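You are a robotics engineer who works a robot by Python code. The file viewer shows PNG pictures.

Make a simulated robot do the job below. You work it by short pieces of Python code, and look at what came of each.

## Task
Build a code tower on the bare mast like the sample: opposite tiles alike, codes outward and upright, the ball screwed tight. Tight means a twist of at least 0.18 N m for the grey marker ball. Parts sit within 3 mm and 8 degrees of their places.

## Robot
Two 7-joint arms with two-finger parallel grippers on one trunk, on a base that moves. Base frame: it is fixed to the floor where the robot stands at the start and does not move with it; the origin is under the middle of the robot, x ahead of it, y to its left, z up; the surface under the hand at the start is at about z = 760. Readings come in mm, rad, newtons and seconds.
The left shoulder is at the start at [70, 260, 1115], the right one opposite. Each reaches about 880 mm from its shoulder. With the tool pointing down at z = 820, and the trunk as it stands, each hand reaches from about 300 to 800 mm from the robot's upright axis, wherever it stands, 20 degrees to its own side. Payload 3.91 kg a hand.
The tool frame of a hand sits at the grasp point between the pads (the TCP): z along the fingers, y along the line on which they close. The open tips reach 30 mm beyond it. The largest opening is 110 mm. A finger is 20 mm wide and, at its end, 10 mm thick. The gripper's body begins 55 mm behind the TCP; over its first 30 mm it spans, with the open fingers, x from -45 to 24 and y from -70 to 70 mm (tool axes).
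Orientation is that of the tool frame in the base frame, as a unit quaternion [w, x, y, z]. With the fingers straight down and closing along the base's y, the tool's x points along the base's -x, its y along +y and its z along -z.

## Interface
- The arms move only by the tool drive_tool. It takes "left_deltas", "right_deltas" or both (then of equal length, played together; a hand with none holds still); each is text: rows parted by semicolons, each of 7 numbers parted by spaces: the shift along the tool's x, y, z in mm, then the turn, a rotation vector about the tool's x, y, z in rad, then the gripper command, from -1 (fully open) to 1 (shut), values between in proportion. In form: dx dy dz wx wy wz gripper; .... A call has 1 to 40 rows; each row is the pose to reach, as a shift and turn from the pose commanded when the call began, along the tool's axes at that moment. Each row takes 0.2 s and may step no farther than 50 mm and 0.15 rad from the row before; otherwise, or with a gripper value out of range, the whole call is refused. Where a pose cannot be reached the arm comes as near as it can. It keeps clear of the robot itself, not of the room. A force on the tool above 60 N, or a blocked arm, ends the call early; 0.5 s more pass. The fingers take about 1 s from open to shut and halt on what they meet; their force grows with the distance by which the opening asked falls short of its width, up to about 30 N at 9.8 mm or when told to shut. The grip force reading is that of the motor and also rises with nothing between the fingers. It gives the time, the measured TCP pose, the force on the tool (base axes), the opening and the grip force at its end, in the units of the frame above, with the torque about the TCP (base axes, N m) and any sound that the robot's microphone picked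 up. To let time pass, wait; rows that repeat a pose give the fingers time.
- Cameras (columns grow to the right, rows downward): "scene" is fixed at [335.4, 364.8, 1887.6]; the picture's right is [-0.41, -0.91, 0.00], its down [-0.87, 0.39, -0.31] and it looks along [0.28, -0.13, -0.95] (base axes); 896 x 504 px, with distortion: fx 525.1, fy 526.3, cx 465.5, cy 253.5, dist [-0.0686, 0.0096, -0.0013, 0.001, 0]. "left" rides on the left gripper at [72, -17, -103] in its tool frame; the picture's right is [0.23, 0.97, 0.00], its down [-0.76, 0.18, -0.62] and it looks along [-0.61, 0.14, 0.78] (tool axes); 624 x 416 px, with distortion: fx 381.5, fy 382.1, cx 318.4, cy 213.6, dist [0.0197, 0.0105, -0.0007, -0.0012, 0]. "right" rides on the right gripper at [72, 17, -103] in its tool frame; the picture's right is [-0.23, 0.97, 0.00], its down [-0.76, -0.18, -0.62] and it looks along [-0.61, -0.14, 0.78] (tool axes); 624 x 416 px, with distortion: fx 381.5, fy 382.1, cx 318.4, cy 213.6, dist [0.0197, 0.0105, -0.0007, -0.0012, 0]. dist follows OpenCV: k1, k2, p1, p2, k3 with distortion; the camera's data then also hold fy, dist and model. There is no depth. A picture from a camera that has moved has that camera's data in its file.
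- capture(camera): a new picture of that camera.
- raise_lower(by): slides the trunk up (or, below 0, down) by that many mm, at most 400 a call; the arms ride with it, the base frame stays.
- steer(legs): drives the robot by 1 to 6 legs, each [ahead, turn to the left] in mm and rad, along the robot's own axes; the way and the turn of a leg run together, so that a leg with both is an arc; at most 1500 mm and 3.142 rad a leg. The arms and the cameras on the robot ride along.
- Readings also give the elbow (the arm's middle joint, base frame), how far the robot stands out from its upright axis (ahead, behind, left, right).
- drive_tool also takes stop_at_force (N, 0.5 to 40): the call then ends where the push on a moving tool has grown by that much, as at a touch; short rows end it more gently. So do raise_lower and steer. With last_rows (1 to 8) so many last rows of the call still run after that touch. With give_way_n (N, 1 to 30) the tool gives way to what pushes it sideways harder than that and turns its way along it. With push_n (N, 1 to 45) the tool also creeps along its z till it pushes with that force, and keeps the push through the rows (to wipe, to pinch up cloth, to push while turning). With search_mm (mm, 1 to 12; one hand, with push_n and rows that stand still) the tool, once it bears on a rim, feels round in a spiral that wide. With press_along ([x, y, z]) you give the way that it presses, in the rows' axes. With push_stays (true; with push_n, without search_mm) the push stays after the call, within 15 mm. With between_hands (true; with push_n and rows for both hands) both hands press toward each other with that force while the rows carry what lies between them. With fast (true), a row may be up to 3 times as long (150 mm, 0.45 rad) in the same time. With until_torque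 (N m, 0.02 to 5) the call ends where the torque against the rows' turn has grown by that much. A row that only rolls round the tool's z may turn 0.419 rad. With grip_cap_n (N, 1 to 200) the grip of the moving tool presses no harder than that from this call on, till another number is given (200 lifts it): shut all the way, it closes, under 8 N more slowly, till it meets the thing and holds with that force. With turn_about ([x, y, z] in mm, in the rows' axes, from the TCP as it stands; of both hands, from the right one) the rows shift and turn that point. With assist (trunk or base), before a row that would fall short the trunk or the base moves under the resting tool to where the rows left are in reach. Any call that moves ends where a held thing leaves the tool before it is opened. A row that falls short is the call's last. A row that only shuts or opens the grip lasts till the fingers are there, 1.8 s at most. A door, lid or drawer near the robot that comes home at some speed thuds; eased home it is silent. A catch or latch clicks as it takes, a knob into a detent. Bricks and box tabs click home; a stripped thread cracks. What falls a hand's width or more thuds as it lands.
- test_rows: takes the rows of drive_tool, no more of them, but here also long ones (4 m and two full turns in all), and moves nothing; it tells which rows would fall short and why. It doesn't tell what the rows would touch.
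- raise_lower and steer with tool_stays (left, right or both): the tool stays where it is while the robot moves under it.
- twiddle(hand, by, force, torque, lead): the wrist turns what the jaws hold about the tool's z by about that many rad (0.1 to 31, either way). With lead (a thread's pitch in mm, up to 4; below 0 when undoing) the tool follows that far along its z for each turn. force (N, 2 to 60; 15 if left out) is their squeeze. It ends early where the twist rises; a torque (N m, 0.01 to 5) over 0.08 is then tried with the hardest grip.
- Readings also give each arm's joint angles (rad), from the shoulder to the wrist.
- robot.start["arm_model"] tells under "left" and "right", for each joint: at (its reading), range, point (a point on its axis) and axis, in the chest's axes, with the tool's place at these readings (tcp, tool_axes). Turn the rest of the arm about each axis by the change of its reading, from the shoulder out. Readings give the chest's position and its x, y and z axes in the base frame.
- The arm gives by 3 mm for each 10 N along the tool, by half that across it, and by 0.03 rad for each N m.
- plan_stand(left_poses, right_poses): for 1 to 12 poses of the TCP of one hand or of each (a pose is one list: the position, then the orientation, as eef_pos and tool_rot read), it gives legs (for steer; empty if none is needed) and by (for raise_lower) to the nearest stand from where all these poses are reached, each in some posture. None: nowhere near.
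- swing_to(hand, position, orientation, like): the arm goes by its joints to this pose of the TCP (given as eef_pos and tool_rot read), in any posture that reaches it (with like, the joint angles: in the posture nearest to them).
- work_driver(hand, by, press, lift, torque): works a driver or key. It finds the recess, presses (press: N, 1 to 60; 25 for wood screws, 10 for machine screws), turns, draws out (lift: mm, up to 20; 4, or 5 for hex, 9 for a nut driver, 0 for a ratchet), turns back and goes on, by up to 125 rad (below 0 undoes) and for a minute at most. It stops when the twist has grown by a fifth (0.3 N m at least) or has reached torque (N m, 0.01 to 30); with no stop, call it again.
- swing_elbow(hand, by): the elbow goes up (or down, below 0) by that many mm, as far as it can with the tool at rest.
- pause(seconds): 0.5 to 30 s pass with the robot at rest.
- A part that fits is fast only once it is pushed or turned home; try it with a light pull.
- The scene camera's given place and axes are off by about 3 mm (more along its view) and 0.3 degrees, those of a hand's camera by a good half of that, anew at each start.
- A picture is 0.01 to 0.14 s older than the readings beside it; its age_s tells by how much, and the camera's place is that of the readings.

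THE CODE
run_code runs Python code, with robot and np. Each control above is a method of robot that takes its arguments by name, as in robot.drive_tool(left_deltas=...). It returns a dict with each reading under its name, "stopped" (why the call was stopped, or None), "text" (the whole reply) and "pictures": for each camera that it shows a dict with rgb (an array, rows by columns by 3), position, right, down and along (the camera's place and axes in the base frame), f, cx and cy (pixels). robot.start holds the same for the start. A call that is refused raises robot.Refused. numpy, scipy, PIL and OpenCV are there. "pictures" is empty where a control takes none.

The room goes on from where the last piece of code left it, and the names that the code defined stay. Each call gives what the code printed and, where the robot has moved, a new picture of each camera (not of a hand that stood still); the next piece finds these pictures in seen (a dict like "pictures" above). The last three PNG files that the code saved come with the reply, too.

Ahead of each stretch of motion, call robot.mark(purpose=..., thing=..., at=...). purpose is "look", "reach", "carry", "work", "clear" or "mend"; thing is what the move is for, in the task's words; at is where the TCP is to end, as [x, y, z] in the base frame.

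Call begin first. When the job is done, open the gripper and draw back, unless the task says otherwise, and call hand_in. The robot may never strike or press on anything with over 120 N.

Request:
begin()

```text
The code runs in /workdir/runs/start0.
time: 0.0
left_eef_pos: [442.3, 451.8, 1041.2]
left_tool_rot: [0.0, -0.001, 1.0, 0.0]
left_contact_force: [-0.1, -0.4, 0.0]
left_wrist_torque: [0.01, 0.01, 0.01]
left_grip_width: 109.7
left_finger_force: 0.0
left_joint angles: [-0.389, 2.391, 0.33, 1.932, -1.08, 0.618, 2.395]
left_elbow: [205.9, 510.3, 1367.0]
right_eef_pos: [316.7, 0.1, 1113.9]
right_tool_rot: [0.001, -0.001, 1.0, 0.0]
right_contact_force: [0.6, -0.4, -1.1]
right_wrist_torque: [-0.02, -0.01, 0.0]
right_grip_width: 109.9
right_finger_force: 0.0
right_joint angles: [2.278, 0.044, -1.346, 2.028, -1.424, 0.733, -2.588]
right_elbow: [353.2, -246.6, 1366.4]
trunk travel left (down, up): [-625.0, 315.0]
robot x, y, heading: [2.1, 0.1, -0.002]
stands out: [496.0, 284.0, 594.0, 324.0]
chest position: [-1.1, 0.1, 1114.9]
chest axes: [[1.0, 0.0, -0.0001], [0.0, 1.0, -0.0002], [0.0001, 0.0002, 1.0]]
at 0 s; pictures: scene, right, left
```

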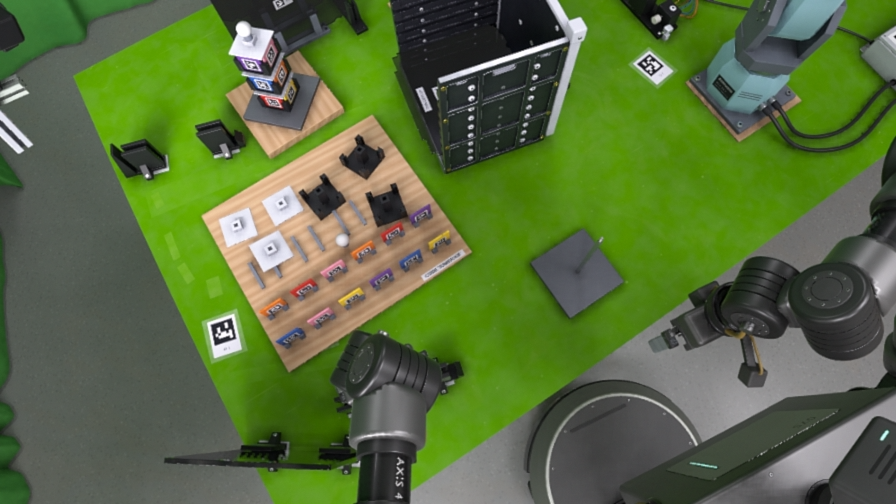

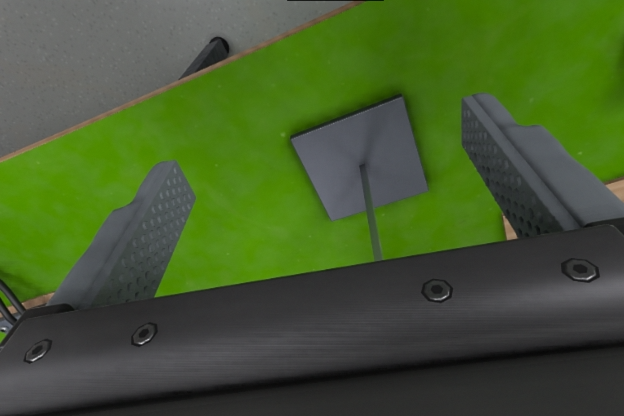

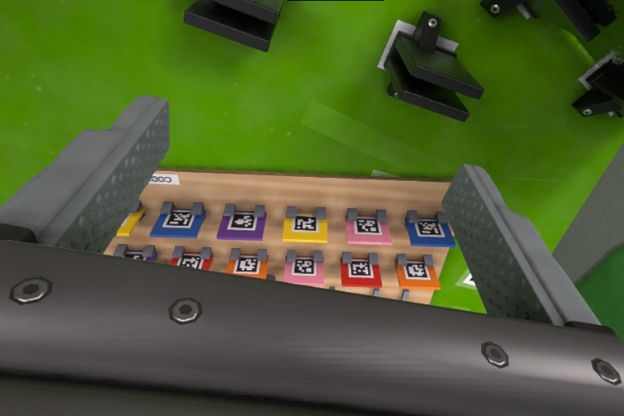

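```python
import cv2, numpy as np
from PIL import Image
print(robot.start.keys())
P=robot.start['pictures']
for k,v in P.items():
    print(k,{a:b for a,b in v.items() if a!='rgb'})
def crop(img,box,s,name):
    x0,y0,x1,y1=box
    im=cv2.resize(img[y0:y1,x0:x1],None,fx=s,fy=s,interpolation=cv2.INTER_CUBIC)
    Image.fromarray(im).save(name)
sc=P['scene']['rgb']
crop(sc,(190,100,480,380),4,'a.png')
crop(sc,(215,10,355,160),7,'b.png')
crop(sc,(515,210,645,330),7,'c.png')
print(robot.start['arm_model'])
print(robot.start['text'])
```

```text
dict_keys(['stopped', 'text', 'time', 'left_eef_pos', 'left_tool_rot', 'left_contact_force', 'left_wrist_torque', 'left_grip_width', 'left_finger_force', 'left_joint angles', 'left_elbow', 'right_eef_pos', 'right_tool_rot', 'right_contact_force', 'right_wrist_torque', 'right_grip_width', 'right_finger_force', 'right_joint angles', 'right_elbow', 'trunk travel left (down, up)', 'robot x, y, heading', 'stands out', 'chest position', 'chest axes', 'pictures', 'arm_model'])
scene {'position': array([ 335.4,  364.8, 1887.6]), 'right': array([-0.4096, -0.9123,  0.    ]), 'down': array([-0.8682,  0.3898, -0.3071]), 'along': array([ 0.2802, -0.1258, -0.9517]), 'f': 525.1, 'cx': 465.5, 'cy': 253.5, 'fy': 526.3, 'dist': array([-0.0686,  0.0096, -0.0013,  0.001 ,  0.    ]), 'model': 'radial', 'age_s': 0.101}
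right {'position': array([ 244.6,   17.8, 1217.4]), 'right': array([2.277e-01, 9.737e-01, 3.000e-04]), 'down': array([ 0.762 , -0.1785,  0.6224]), 'along': array([ 0.6061, -0.1415, -0.7827]), 'f': 381.5, 'cx': 318.4, 'cy': 213.6, 'fy': 382.1, 'dist': array([ 0.0197,  0.0105, -0.0007, -0.0012,  0.    ]), 'model': 'radial', 'age_s': 0.027}
left {'position': array([ 369.1,  434. , 1146.5]), 'right': array([-0.2253,  0.9743, -0.0013]), 'down': array([0.762, 0.177, 0.623]), 'along': array([ 0.6071,  0.1394, -0.7823]), 'f': 381.5, 'cx': 318.4, 'cy': 213.6, 'fy': 382.1, 'dist': array([ 0.0197,  0.0105, -0.0007, -0.0012,  0.    ]), 'model': 'radial', 'age_s': 0.034}
{'left': {'at': [-0.38851, 2.39128, 0.33022, 1.93225, -1.08123, 0.61732, 2.39424], 'range': [[-1.15192, 2.96706], [-0.40143, 2.56563], [-2.56563, 2.56563], [0.03491, 2.51327], [-1.46608, 1.46608], [-2.00713, 2.00713], [-3.00197, 3.00197]], 'point': [[69.8, 187.6, 0.1], [69.8, 259.9, 0.1], [101.3, 337.3, 77.0], [204.4, 510.5, 251.6], [408.5, 420.3, 180.6], [441.4, 450.8, 117.4], [441.4, 450.8, 62.4]], 'axis': [[0.0, -1.0, -0.0002], [0.9255, 0.0001, -0.3787], [-0.277, -0.6817, -0.6771], [0.0558, 0.6921, -0.7196], [-0.5983, -0.5538, -0.5791], [-0.6792, 0.734, -0.0003], [-0.0004, 0.0, 1.0]], 'slides': [False, False, False, False, False, False, False], 'tcp': [441.5, 450.8, -72.6], 'tool_axes': [[-1.0, 0.0007, -0.0004], [0.0007, 1.0, 0.0], [0.0004, 0.0, -1.0]]}, 'right': {'at': [2.27713, 0.04416, -1.34582, 2.02807, -1.42384, 0.73269, -2.58815], 'range': [[-1.15192, 2.96706], [-0.40143, 2.56563], [-2.56563, 2.56563], [0.03491, 2.51327], [-1.46608, 1.46608], [-2.00713, 2.00713], [-3.00197, 3.00197]], 'point': [[69.8, -188.0, 0.0], [69.8, -260.4, 0.0], [156.1, -265.4, 73.6], [353.9, -246.9, 251.6], [272.4, -27.5, 247.1], [316.5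, -0.3, 189.5], [316.5, -0.3, 134.5]], 'axis': [[0.0, -1.0, -0.0002], [0.6491, 0.0001, -0.7607], [0.7599, -0.0443, 0.6485], [-0.6403, -0.223, 0.7351], [0.6324, 0.3901, 0.6692], [-0.525, 0.8511, 0.0], [0.0004, 0.0003, -1.0]], 'slides': [False, False, False, False, False, False, False], 'tcp': [316.6, -0.2, -0.5], 'tool_axes': [[-1.0, 0.0007, -0.0004], [0.0007, 1.0, 0.0003], [0.0004, 0.0003, -1.0]]}}
time: 0.0
left_eef_pos: [442.3, 451.8, 1041.2]
left_tool_rot: [0.0, -0.001, 1.0, 0.0]
left_contact_force: [-0.1, -0.4, 0.0]
left_wrist_torque: [0.01, 0.01, 0.01]
left_grip_width: 109.7
left_finger_force: 0.0
left_joint angles: [-0.389, 2.391, 0.33, 1.932, -1.08, 0.618, 2.395]
left_elbow: [205.9, 510.3, 1367.0]
right_eef_pos: [316.7, 0.1, 1113.9]
right_tool_rot: [0.001, -0.001, 1.0, 0.0]
right_contact_force: [0.6, -0.4, -1.1]
right_wrist_torque: [-0.02, -0.01, 0.0]
right_grip_width: 109.9
right_finger_force: 0.0
right_joint angles: [2.278, 0.044, -1.346, 2.028, -1.424, 0.733, -2.588]
right_elbow: [353.2, -246.6, 1366.4]
trunk travel left (down, up): [-625.0, 315.0]
robot x, y, heading: [2.1, 0.1, -0.002]
stands out: [496.0, 284.0, 594.0, 324.0]
chest position: [-1.1, 0.1, 1114.9]
chest axes: [[1.0, 0.0, -0.0001], [0.0, 1.0, -0.0002], [0.0001, 0.0002, 1.0]]
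at 0 s; pictures: a.png, b.png, c.png
```

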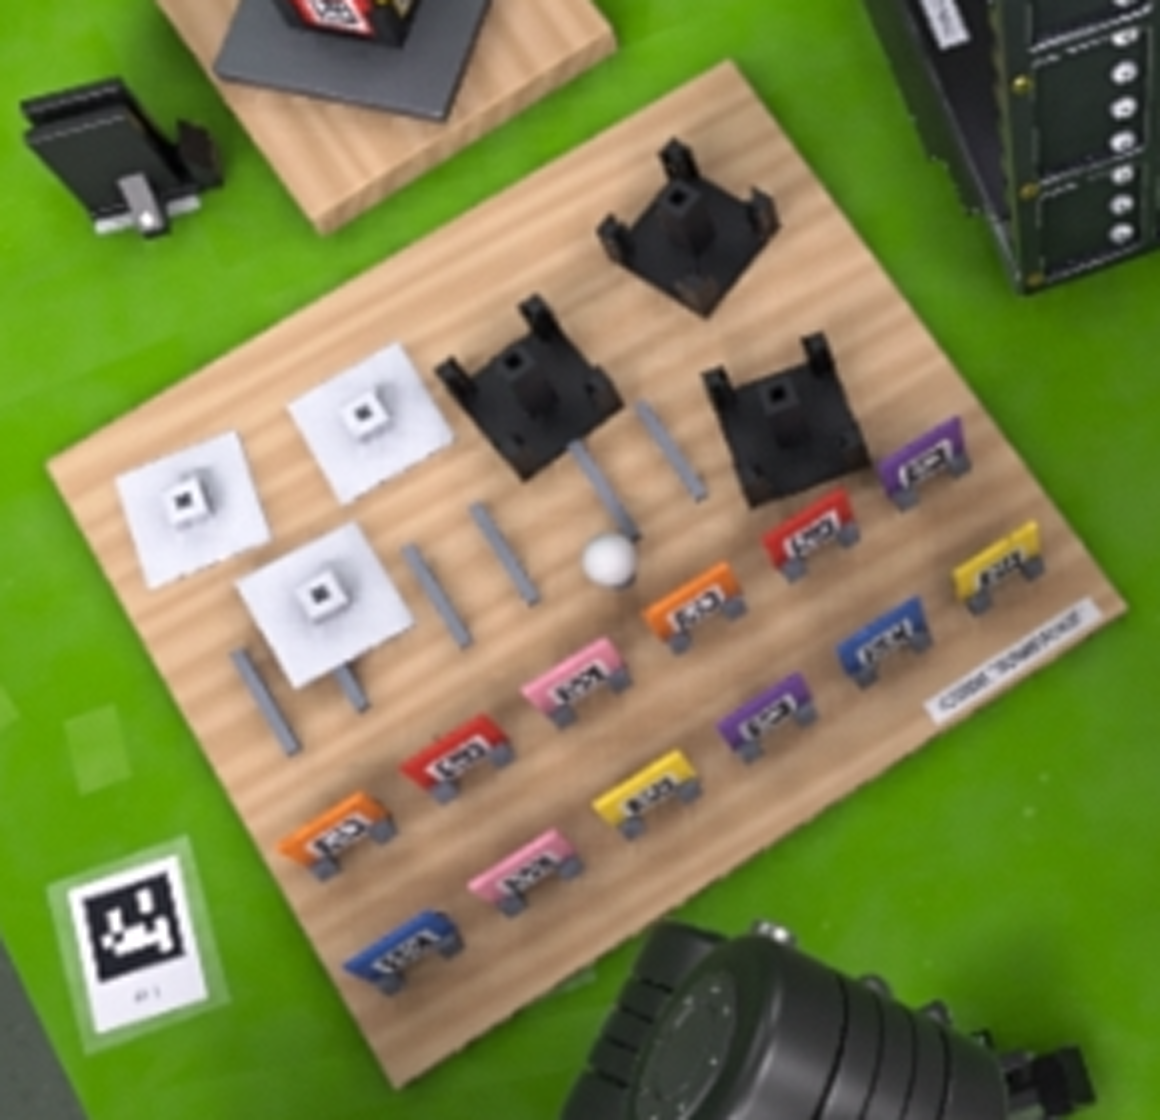

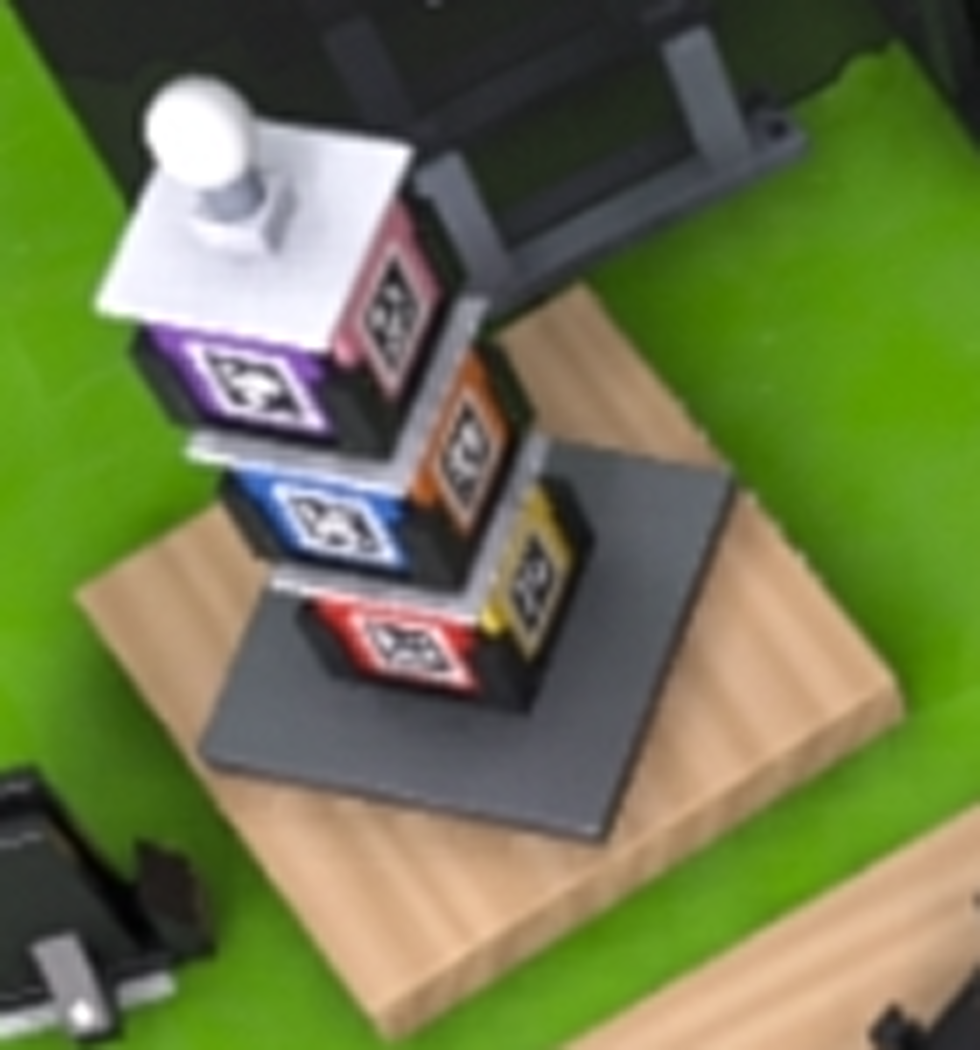

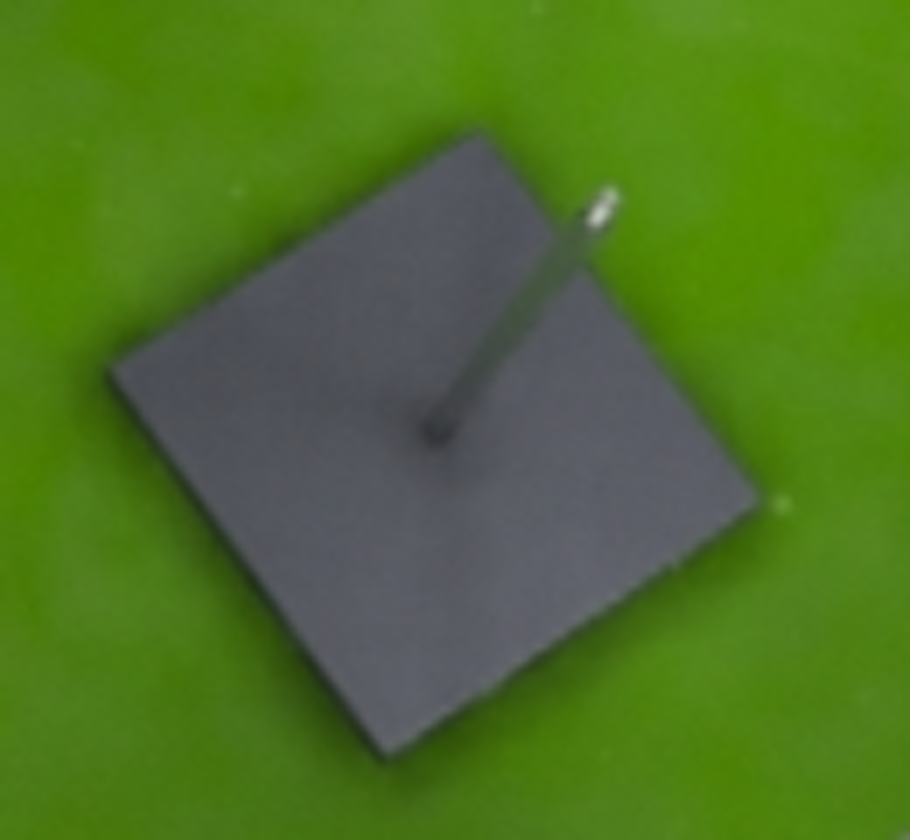

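```python
from scipy.spatial.transform import Rotation as Rot
def Kof(c): return np.array([[c['f'],0,c['cx']],[0,c['fy'],c['cy']],[0,0,1.]])
def Rof(c):
    R=np.array([c['right'],c['down'],c['along']],float)
    u,s,vt=np.linalg.svd(R); return u@vt
def ray(c,uv):
    p=cv2.undistortPoints(np.array(uv,float).reshape(-1,1,2),Kof(c),np.array(c['dist'])).reshape(-1,2)
    d=np.c_[p,np.ones(len(p))]@Rof(c)
    return d/np.linalg.norm(d,axis=1)[:,None]
def onz(c,uv,z):
    d=ray(c,uv); o=np.array(c['position'])
    t=(z-o[2])/d[:,2]
    r=o+d*t[:,None]
    return r if len(r)>1 else r[0]
def proj(c,X):
    X=np.array(X,float).reshape(-1,3)
    Xc=(X-np.array(c['position']))@Rof(c).T
    p,_=cv2.projectPoints(Xc.reshape(-1,1,3),np.zeros(3),np.zeros(3),Kof(c),np.array(c['dist']))
    p=p.reshape(-1,2)
    return p if len(p)>1 else p[0]
def tri(obs):
    A=np.zeros((3,3));b=np.zeros(3)
    for c,uv in obs:
        d=ray(c,uv)[0];M=np.eye(3)-np.outer(d,d);A+=M;b+=M@np.array(c['position'])
    X=np.linalg.solve(A,b)
    return X,[np.round(proj(c,X)-np.array(uv),1) for c,uv in obs]
np.set_printoptions(precision=2,suppress=True,linewidth=160)
def cap(name,n=6):
    ims=[]
    for i in range(n):
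        r=robot.capture(camera=name)
        c=r['pictures'][name]; ims.append(c['rgb'].astype(float))
    c=dict(c); c['rgb']=np.clip(np.mean(ims,0),0,255).round().astype(np.uint8)
    c['sd']=np.std(ims,0).mean()
    return c
S0=cap('scene');R0=cap('right');L0=cap('left')
print(S0['sd'],R0['sd'],L0['sd'])
def uv(box,s,pts):
    return (np.array(pts,float)+0.5)/s-0.5+np.array(box[:2])
S=S0
pl=uv((515,210),7,[(108,372),(480,127),(763,497),(387,762),(437,430)])
print(onz(S,pl,766))
tr=uv((190,100),4,[(47,464),(728,60),(1127,606),(398,1088)])
print('tray',onz(S,tr,770))
crop(R0['rgb'],(270,80,450,270),5,'a.png')
crop(L0['rgb'],(100,160,470,310),4,'b.png')
```

```text
0.6722760850872095 4.230682666037864 4.588469512591085
[[586.89  93.98 766.  ]
 [611.74 -54.18 766.  ]
 [464.24 -77.7  766.  ]
 [438.45  70.82 766.  ]
 [526.59   6.86 766.  ]]
tray [[1001.14  741.91  770.  ]
 [1086.04  281.31  770.  ]
 [ 664.12  202.79  770.  ]
 [ 578.32  663.85  770.  ]]
at 0 s; pictures: a.png, b.png
```

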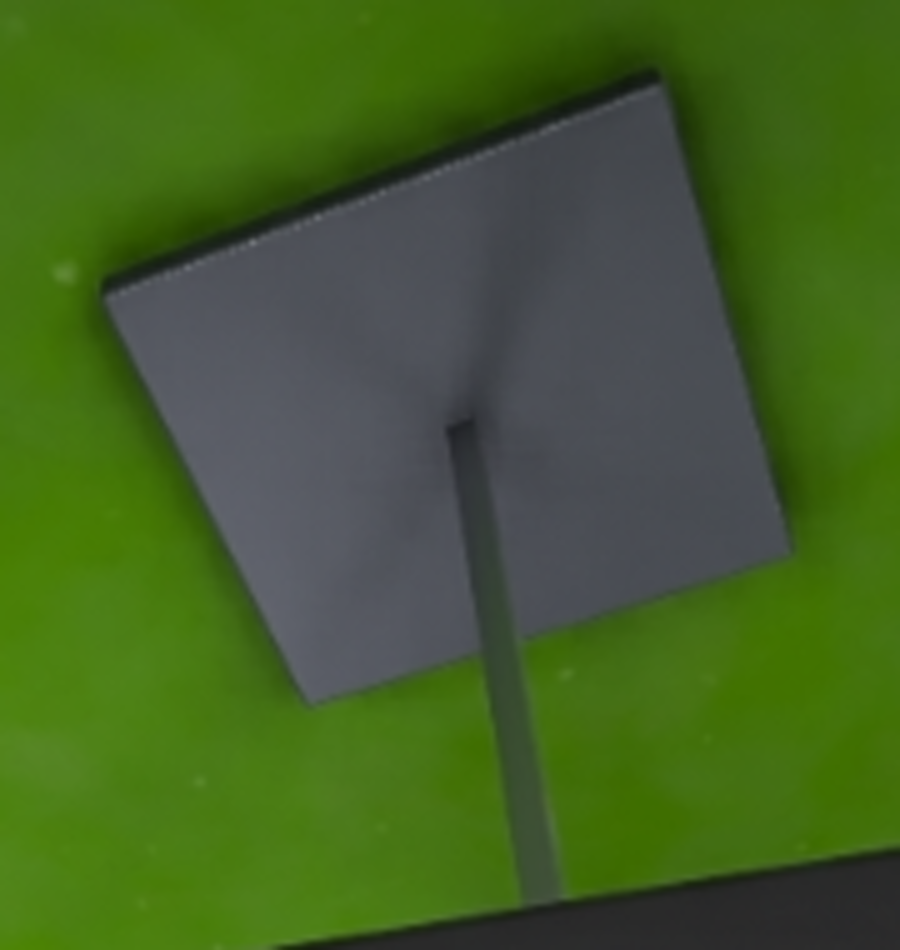

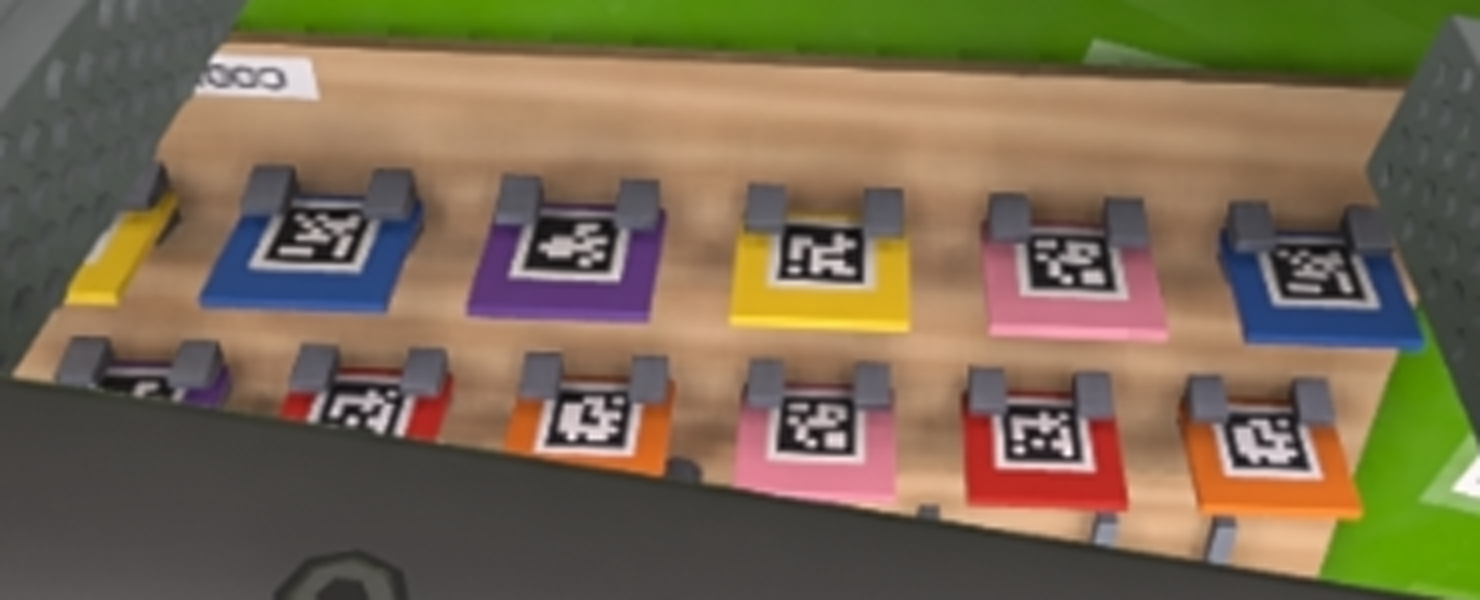

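```python
plR=uv((270,80),5,[(792,553),(309,706),(104,298),(662,85),(461,428)])
for a,b in zip(pl,plR):
    print(tri([(S0,a),(R0,b)]))
print(onz(R0,plR,766))
crop(S0['rgb'],(255,270,355,360),10,'a.png')
crop(S0['rgb'],(360,190,470,290),10,'b.png')
crop(S0['rgb'],(295,125,415,235),9,'c.png')
```

```text
(array([584.09,  97.18, 773.44]), [array([-0.3,  0.7]), array([-0.8,  1. ])])
(array([608.96, -49.08, 772.47]), [array([-0.8,  0.9]), array([-1.3,  1.2])])
(array([461.96, -71.56, 775.4 ]), [array([-0.7,  0.9]), array([-1.4,  1.4])])
(array([436.83,  74.3 , 777.22]), [array([-0.1,  0.3]), array([-0.4,  0.6])])
(array([523.88,  11.28, 771.71]), [array([-0.7,  1.2]), array([-1.4,  1.7])])
[[588.35  99.71 766.  ]
 [612.45 -47.59 766.  ]
 [465.01 -71.17 766.  ]
 [441.07  76.23 766.  ]
 [525.23  13.52 766.  ]]
at 0 s; pictures: a.png, b.png, c.png
```

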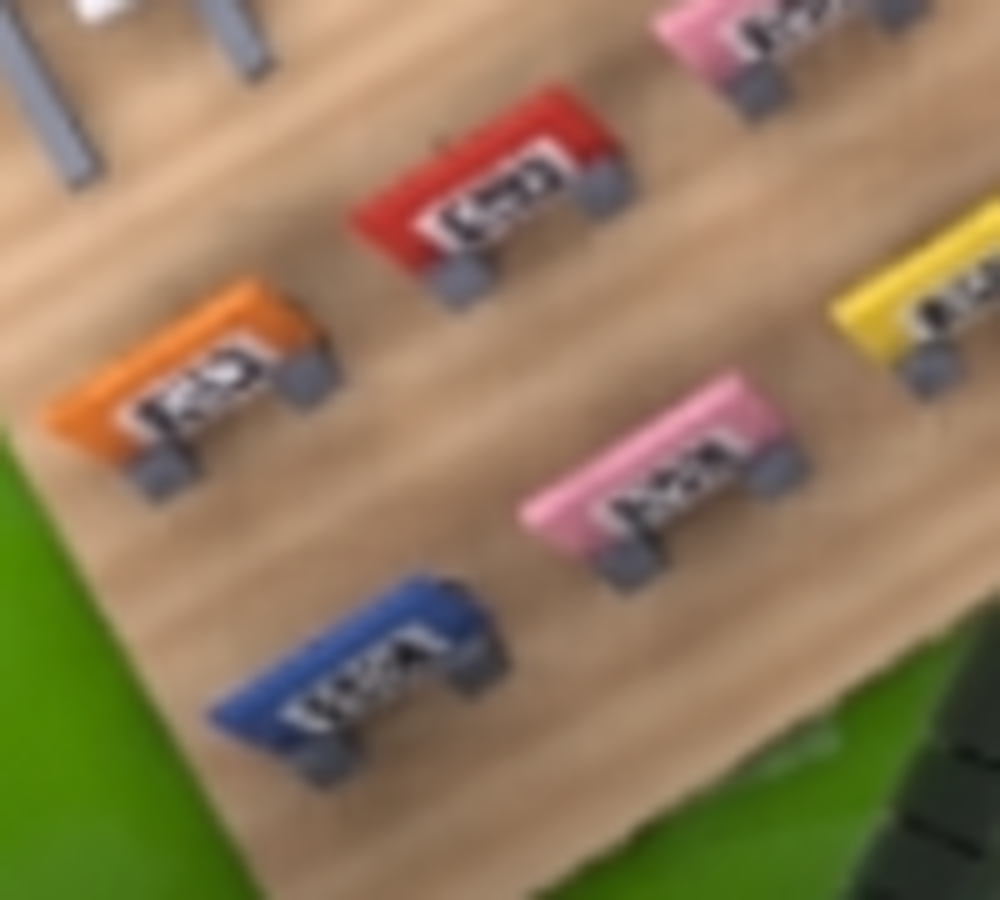

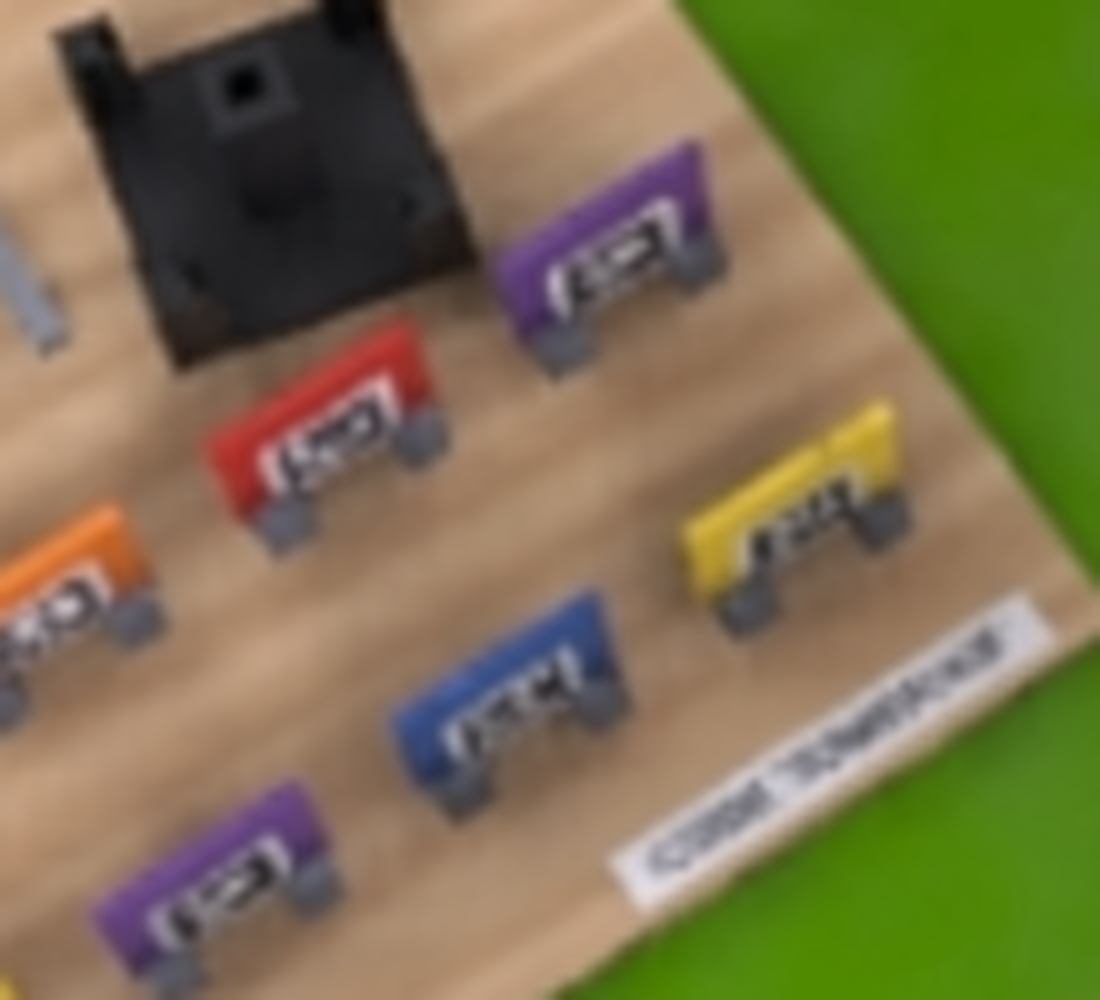

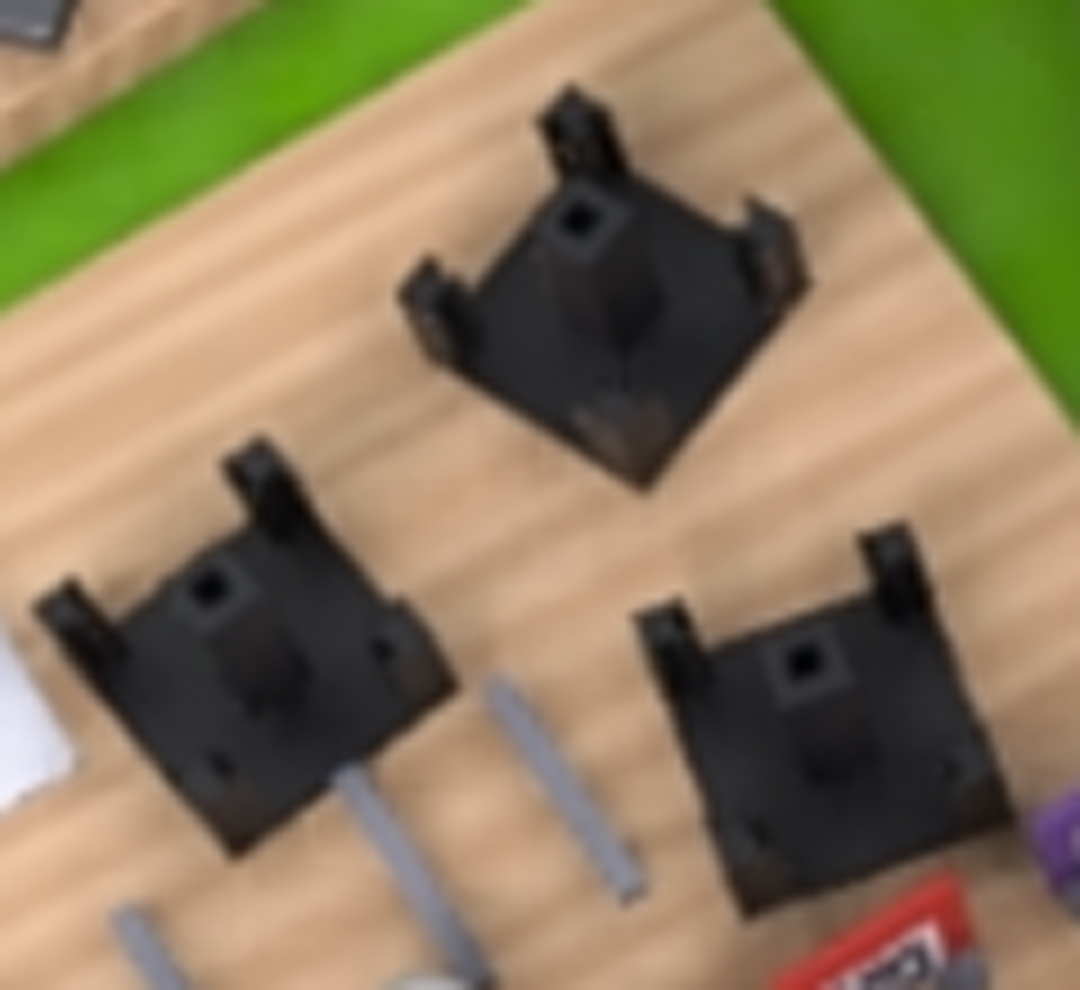

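```python
def ortho(c,z,xr,yr,res=1.0,grid=100,name=None,img=None):
    xs=np.arange(xr[1],xr[0],-res); ys=np.arange(yr[1],yr[0],-res)
    X,Y=np.meshgrid(xs,ys,indexing='ij')
    p=proj(c,np.c_[X.ravel(),Y.ravel(),np.full(X.size,z)]).reshape(len(xs),len(ys),2).astype(np.float32)
    im=cv2.remap(c['rgb'] if img is None else img,p[...,0],p[...,1],cv2.INTER_CUBIC)
    if grid:
        im=im.copy()
        for x in np.arange(np.ceil(xr[0]/grid)*grid,xr[1],grid):
            r=int(round((xr[1]-x)/res)); cv2.line(im,(0,r),(12,r),(255,255,0),1); cv2.putText(im,str(int(x)),(14,r+4),0,0.4,(255,255,0),1)
            for y in np.arange(np.ceil(yr[0]/grid)*grid,yr[1],grid):
                cv2.drawMarker(im,(int(round((yr[1]-y)/res)),r),(0,255,255),cv2.MARKER_CROSS,5,1)
        for y in np.arange(np.ceil(yr[0]/grid)*grid,yr[1],grid):
            q=int(round((yr[1]-y)/res)); cv2.line(im,(q,0),(q,12),(255,255,0),1); cv2.putText(im,str(int(y)),(q-12,24),0,0.4,(255,255,0),1)
    if name: Image.fromarray(im).save(name)
    return im
ortho(S0,760,(-100,1400),(-600,1100),1.4,name='a.png')
ortho(S0,772,(560,1120),(180,780),0.5,50,name='b.png');
```

```text
at 0 s; pictures: a.png, b.png
```

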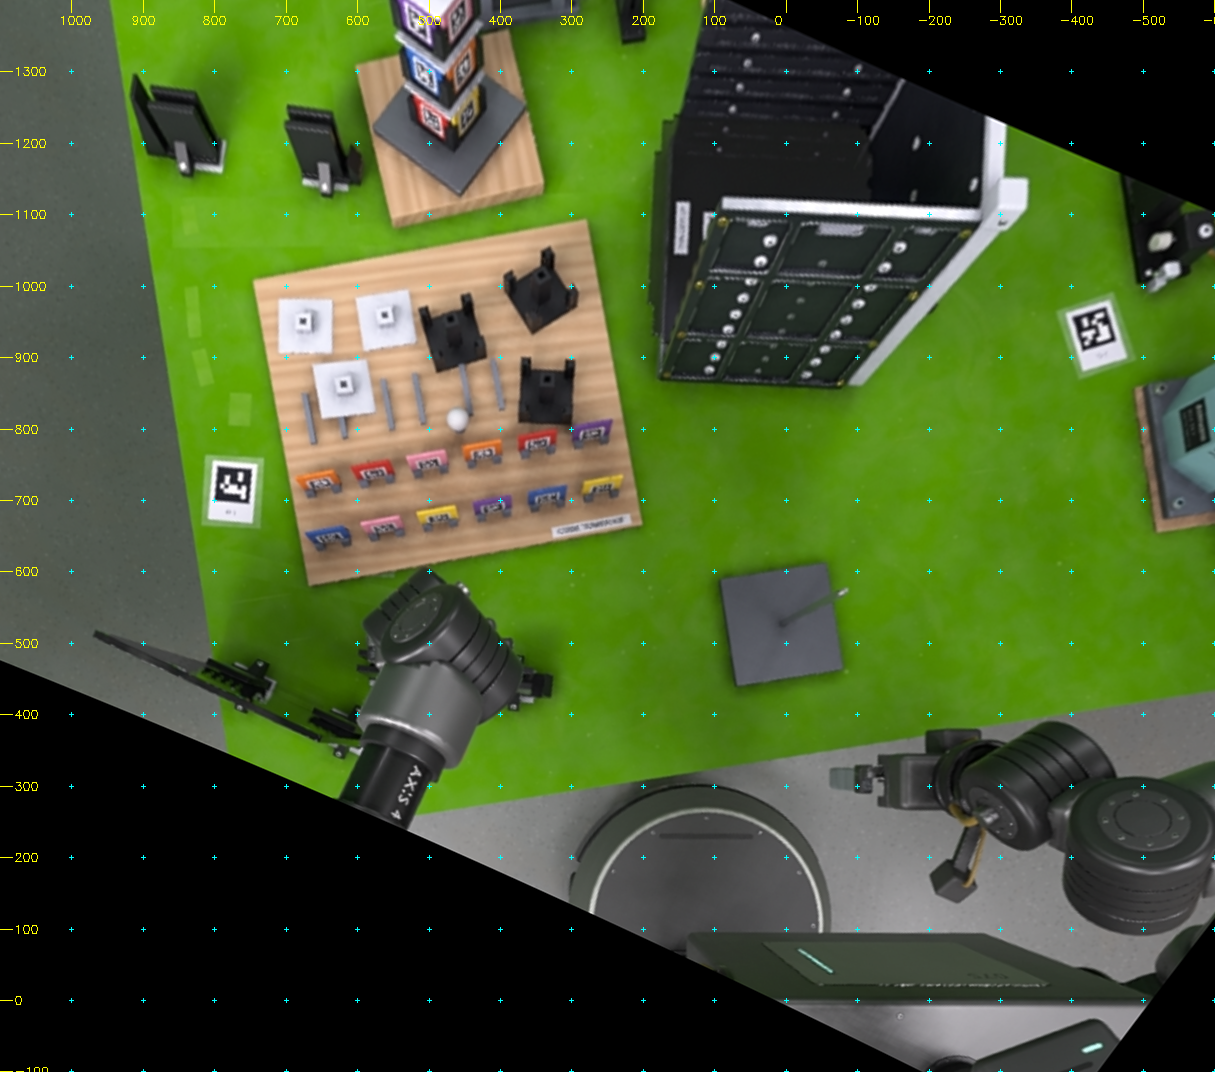

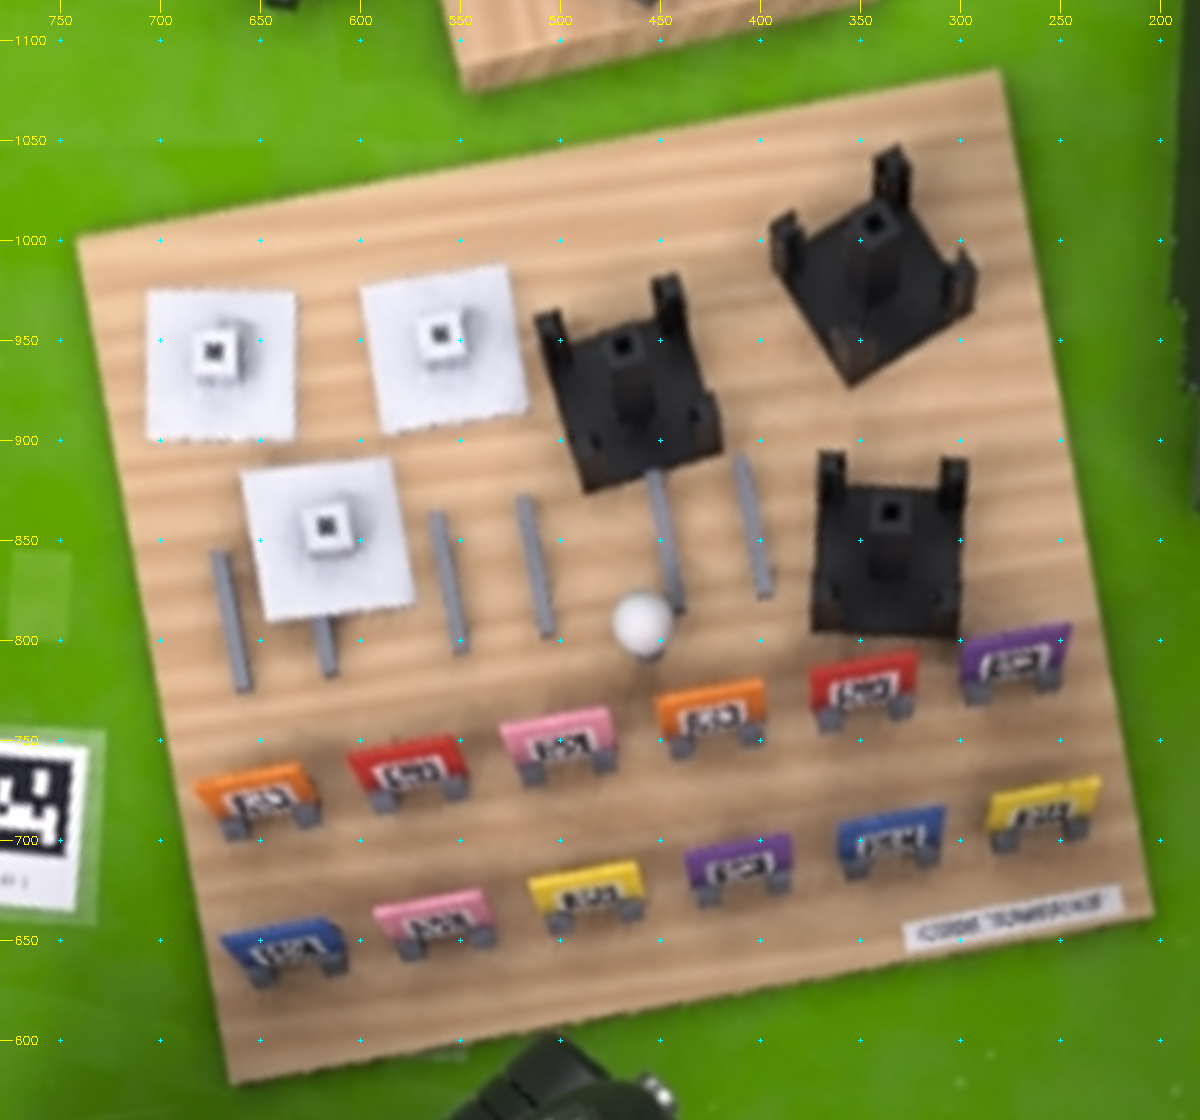

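```python
def Rdown(yaw,tilt=0.):
    # yaw: direction (deg) of the tool's -x (forward); tilt>0: fingers point forward (about the tool's y)
    R=Rot.from_euler('z',yaw,degrees=True).as_matrix()@Rot.from_euler('y',-tilt,degrees=True).as_matrix()@np.diag([-1.,1,-1])
    return R
def q_of(R):
    q=Rot.from_matrix(R).as_quat(); return [float(q[3]),float(q[0]),float(q[1]),float(q[2])]
def R_of(q): return Rot.from_quat([q[1],q[2],q[3],q[0]]).as_matrix()
def pose(p,R): return [float(a) for a in p]+q_of(R)
print(Rdown(0,20))
for name,ps in dict(all=[pose([980,340,820],Rdown(30)),pose([935,670,800],Rdown(0)),pose([525,12,820],Rdown(10)),pose([525,12,1080],Rdown(10)),pose([640,640,820],Rdown(10))],
   tiles=[pose([525,12,820],Rdown(10)),pose([525,12,1080],Rdown(10)),pose([640,640,820],Rdown(10)),pose([715,650,820],Rdown(10)),pose([785,270,820],Rdown(10))],
   far=[pose([980,340,820],Rdown(30)),pose([935,670,800],Rdown(0))]).items():
    try:
        r=robot.plan_stand(left_poses=ps); print(name,r)
    except Exception as e: print(e)
print(onz(R0,[(218,47)],0), onz(R0,[(0,160),(360,2)],760))
print(proj(S0,[(0,0,200),(0,0,760),(0,0,1115),(70,-260,1115),(70,260,1115)]))
crop(S0['rgb'],(500,300,896,504),3,'a.png')
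```

```text
[[-0.94  0.    0.34]
 [ 0.    1.    0.  ]
 [-0.34  0.   -0.94]]
all {'stopped': None, 'text': 'legs: [[0.0, 1.19], [403.9, 0.0], [0.0, -2.238]]\nby: -100.0', 'legs': [[0.0, 1.19], [403.9, 0.0], [0.0, -2.238]], 'by': -100.0, 'pictures': {}}
tiles {'stopped': None, 'text': 'legs: [[0.0, 0.785], [212.1, 0.0], [0.0, -1.309]]\nby: 0.0', 'legs': [[0.0, 0.785], [212.1, 0.0], [0.0, -1.309]], 'by': 0.0, 'pictures': {}}
far {'stopped': None, 'text': 'legs: [[0.0, 0.464], [335.4, 0.0], [0.0, -0.726]]\nby: -100.0', 'legs': [[0.0, 0.464], [335.4, 0.0], [0.0, -0.726]], 'by': -100.0, 'pictures': {}}
[ 495.47 -350.66    0.  ] [[ 410.91 -462.95  760.  ]
 [ 330.92   43.12  760.  ]]
[[621.16 474.53]
 [699.63 500.16]
 [807.95 534.61]
 [921.57 403.67]
 [619.74 575.59]]
at 0 s; pictures: scene, a.png
```

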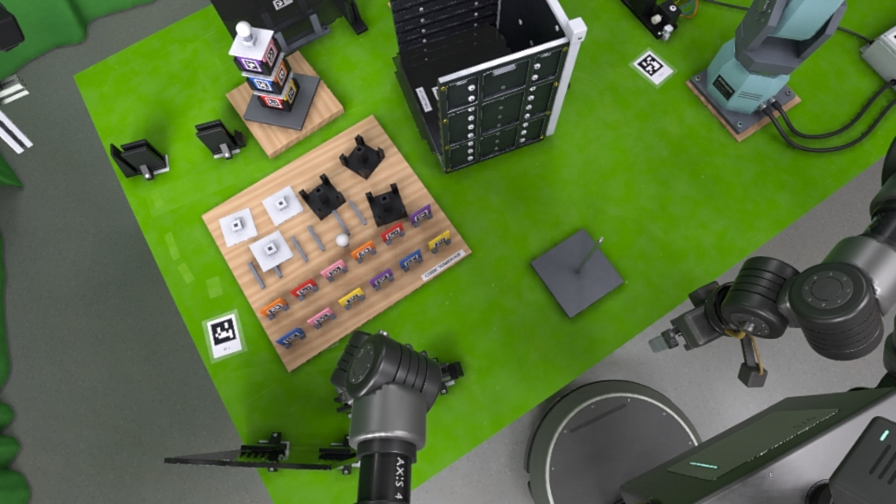

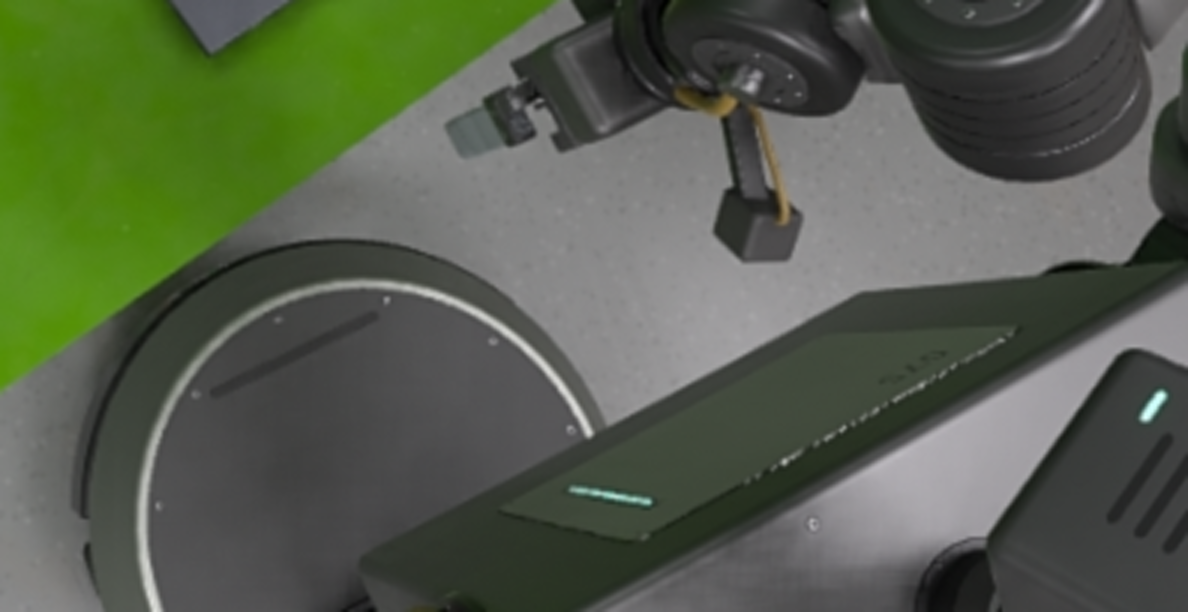

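```python
AM=robot.start['arm_model']
def fk(hand,q,full=False):
    m=AM[hand]; T=np.eye(4); pts=[];axs=[]
    for i in range(7):
        a=np.array(m['axis'][i],float);a/=np.linalg.norm(a);p=np.array(m['point'][i],float)
        pts.append(T[:3,:3]@p+T[:3,3]);axs.append(T[:3,:3]@a)
        R=Rot.from_rotvec(a*(q[i]-m['at'][i])).as_matrix()
        D=np.eye(4);D[:3,:3]=R;D[:3,3]=p-R@p
        T=T@D
    p=T[:3,:3]@np.array(m['tcp'])+T[:3,3]
    R=T[:3,:3]@np.array(m['tool_axes']).T
    return (p,R,np.array(pts),np.array(axs)) if full else (p,R)
st=robot.start
def rows_txt(rows): return '; '.join(' '.join('%.4f'%v for v in r) for r in rows)
def rel(p0,R0_,p,R,g): 
    return list(R0_.T@(np.array(p)-p0))+list(Rot.from_matrix(R0_.T@R).as_rotvec())+[g]
pR=np.array(st['right_eef_pos']);RR=R_of(st['right_tool_rot'])
pL=np.array(st['left_eef_pos']);RL=R_of(st['left_tool_rot'])
for z in (1100,900,750,600):
    rows=[rel(pR,RR,[316,-50,z],RR,-1)]+[rel(pR,RR,[x,-50,z],RR,-1) for x in range(280,-120,-20)]
    r=robot.test_rows(right_deltas=rows_txt(rows)); print(z,r['text'])
```

```text
1100 right hand would fall short: row 5, 6, 7, 8, 9, 10, 11, 12, 13, 14, 15, 16, 17, 18, 19, 20, 21 (row 5: the arm would meet the robot's body; short by 9.0 mm and 0.0 rad; no clear posture reaches the last pose from here; it does with the base -100.0 mm ahead and 0.0 to the left and the trunk moved by -300.0; with assist the robot looks for a place from which the rows are in reach)
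900 right hand would fall short: row 4, 5, 6, 7, 8, 9, 10, 11, 12, 13, 14, 15, 16, 17, 18, 19, 20, 21 (row 4: joint 4 at its end (1 is at the shoulder); short by 16.0 mm and 0.0 rad; no clear posture reaches the last pose from here; it does with the base 200.0 mm ahead and 0.0 to the left and the trunk moved by 300.0; with assist the robot looks for a place from which the rows are in reach)
750 right hand would fall short: row 8, 9, 10, 11, 12, 13, 14, 15, 16, 17, 18, 19, 20, 21 (row 8: joint 2, 4 at its end (1 is at the shoulder); short by 16.0 mm and 0.0 rad; no clear posture reaches the last pose from here; it does with the base 200.0 mm ahead and 0.0 to the left and the trunk moved by 150.0; with assist the robot looks for a place from which the rows are in reach)
600 right hand would fall short: row 11, 12, 13, 14, 15, 16, 17, 18, 19, 20, 21 (row 11: the arm would meet the robot's body; short by 17.0 mm and 0.0 rad; no clear posture reaches the last pose from here; it does with the base 200.0 mm ahead and 0.0 to the left; with assist the robot looks for a place from which the rows are in reach)
at 0 s; pictures: scene
```

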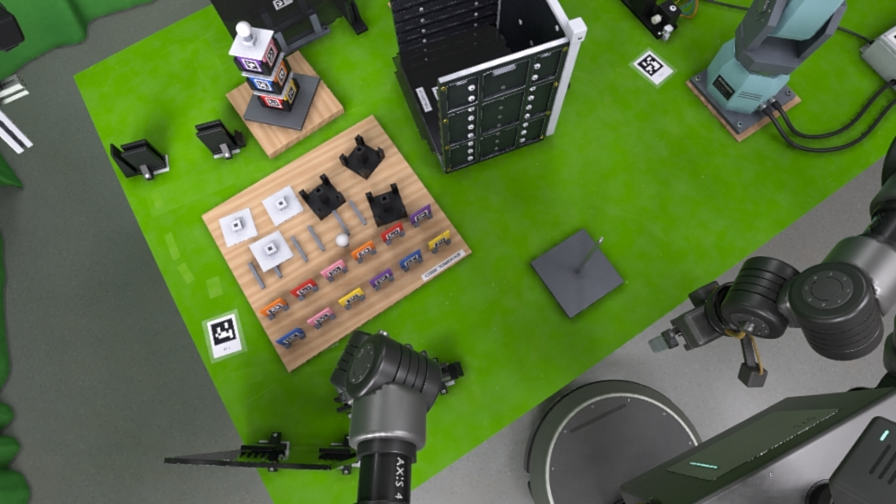

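```python
for z in (850,900,950,1000,1050):
    print(z,onz(S0,uv((500,300),3,[(360,562),(862,293)]),z).tolist())
def vert(c,uvp,xy):
    d=ray(c,uvp)[0];o=np.array(c['position'])
    t=((np.array(xy)-o[:2])@d[:2])/(d[:2]@d[:2]); X=o+t*d
    return X
print('mast top',vert(S0,uv((515,210),7,[(612,192)]),(525.5,8.5)),vert(S0,uv((515,210),7,[(592,222)]),(525.5,8.5)))
# chassis
b=onz(S0,[(446,172),(551,137)],760);print('chassis base',b)
print('chassis top',vert(S0,(439,79),b[0,:2]),vert(S0,(578,27),b[1,:2]))
crop(S0['rgb'],(150,380,400,504),4,'a.png')
crop(S0['rgb'],(370,0,610,190),4,'b.png')
crop(L0['rgb'],(150,0,624,160),2.5,'c.png')
```

```text
850 [[111.12655092147861, 153.4441841527148, 850.0], [112.23101514627592, -225.8599846215822, 850.0]]
900 [[121.93386824407509, 163.62902493178603, 900.0000000000001], [122.98511040715314, -197.39718659625538, 900.0000000000001]]
950 [[132.7411855666715, 173.8138657108572, 950.0], [133.73920566803034, -168.93438857092866, 949.9999999999999]]
1000 [[143.54850288926795, 183.99870648992837, 1000.0], [144.49330092890756, -140.47159054560183, 1000.0]]
1050 [[154.3558202118644, 194.18354726899955, 1050.0], [155.2473961897848, -112.00879252027494, 1050.0]]
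mast top [525.42   8.46 995.01] [525.07   8.27 972.17]
chassis base [[871.75 174.87 760.  ]
 [853.79 -96.63 760.  ]]
chassis top [ 871.69  174.7  1116.73] [ 859.86  -89.62 1135.22]
at 0 s; pictures: a.png, b.png, c.png
```

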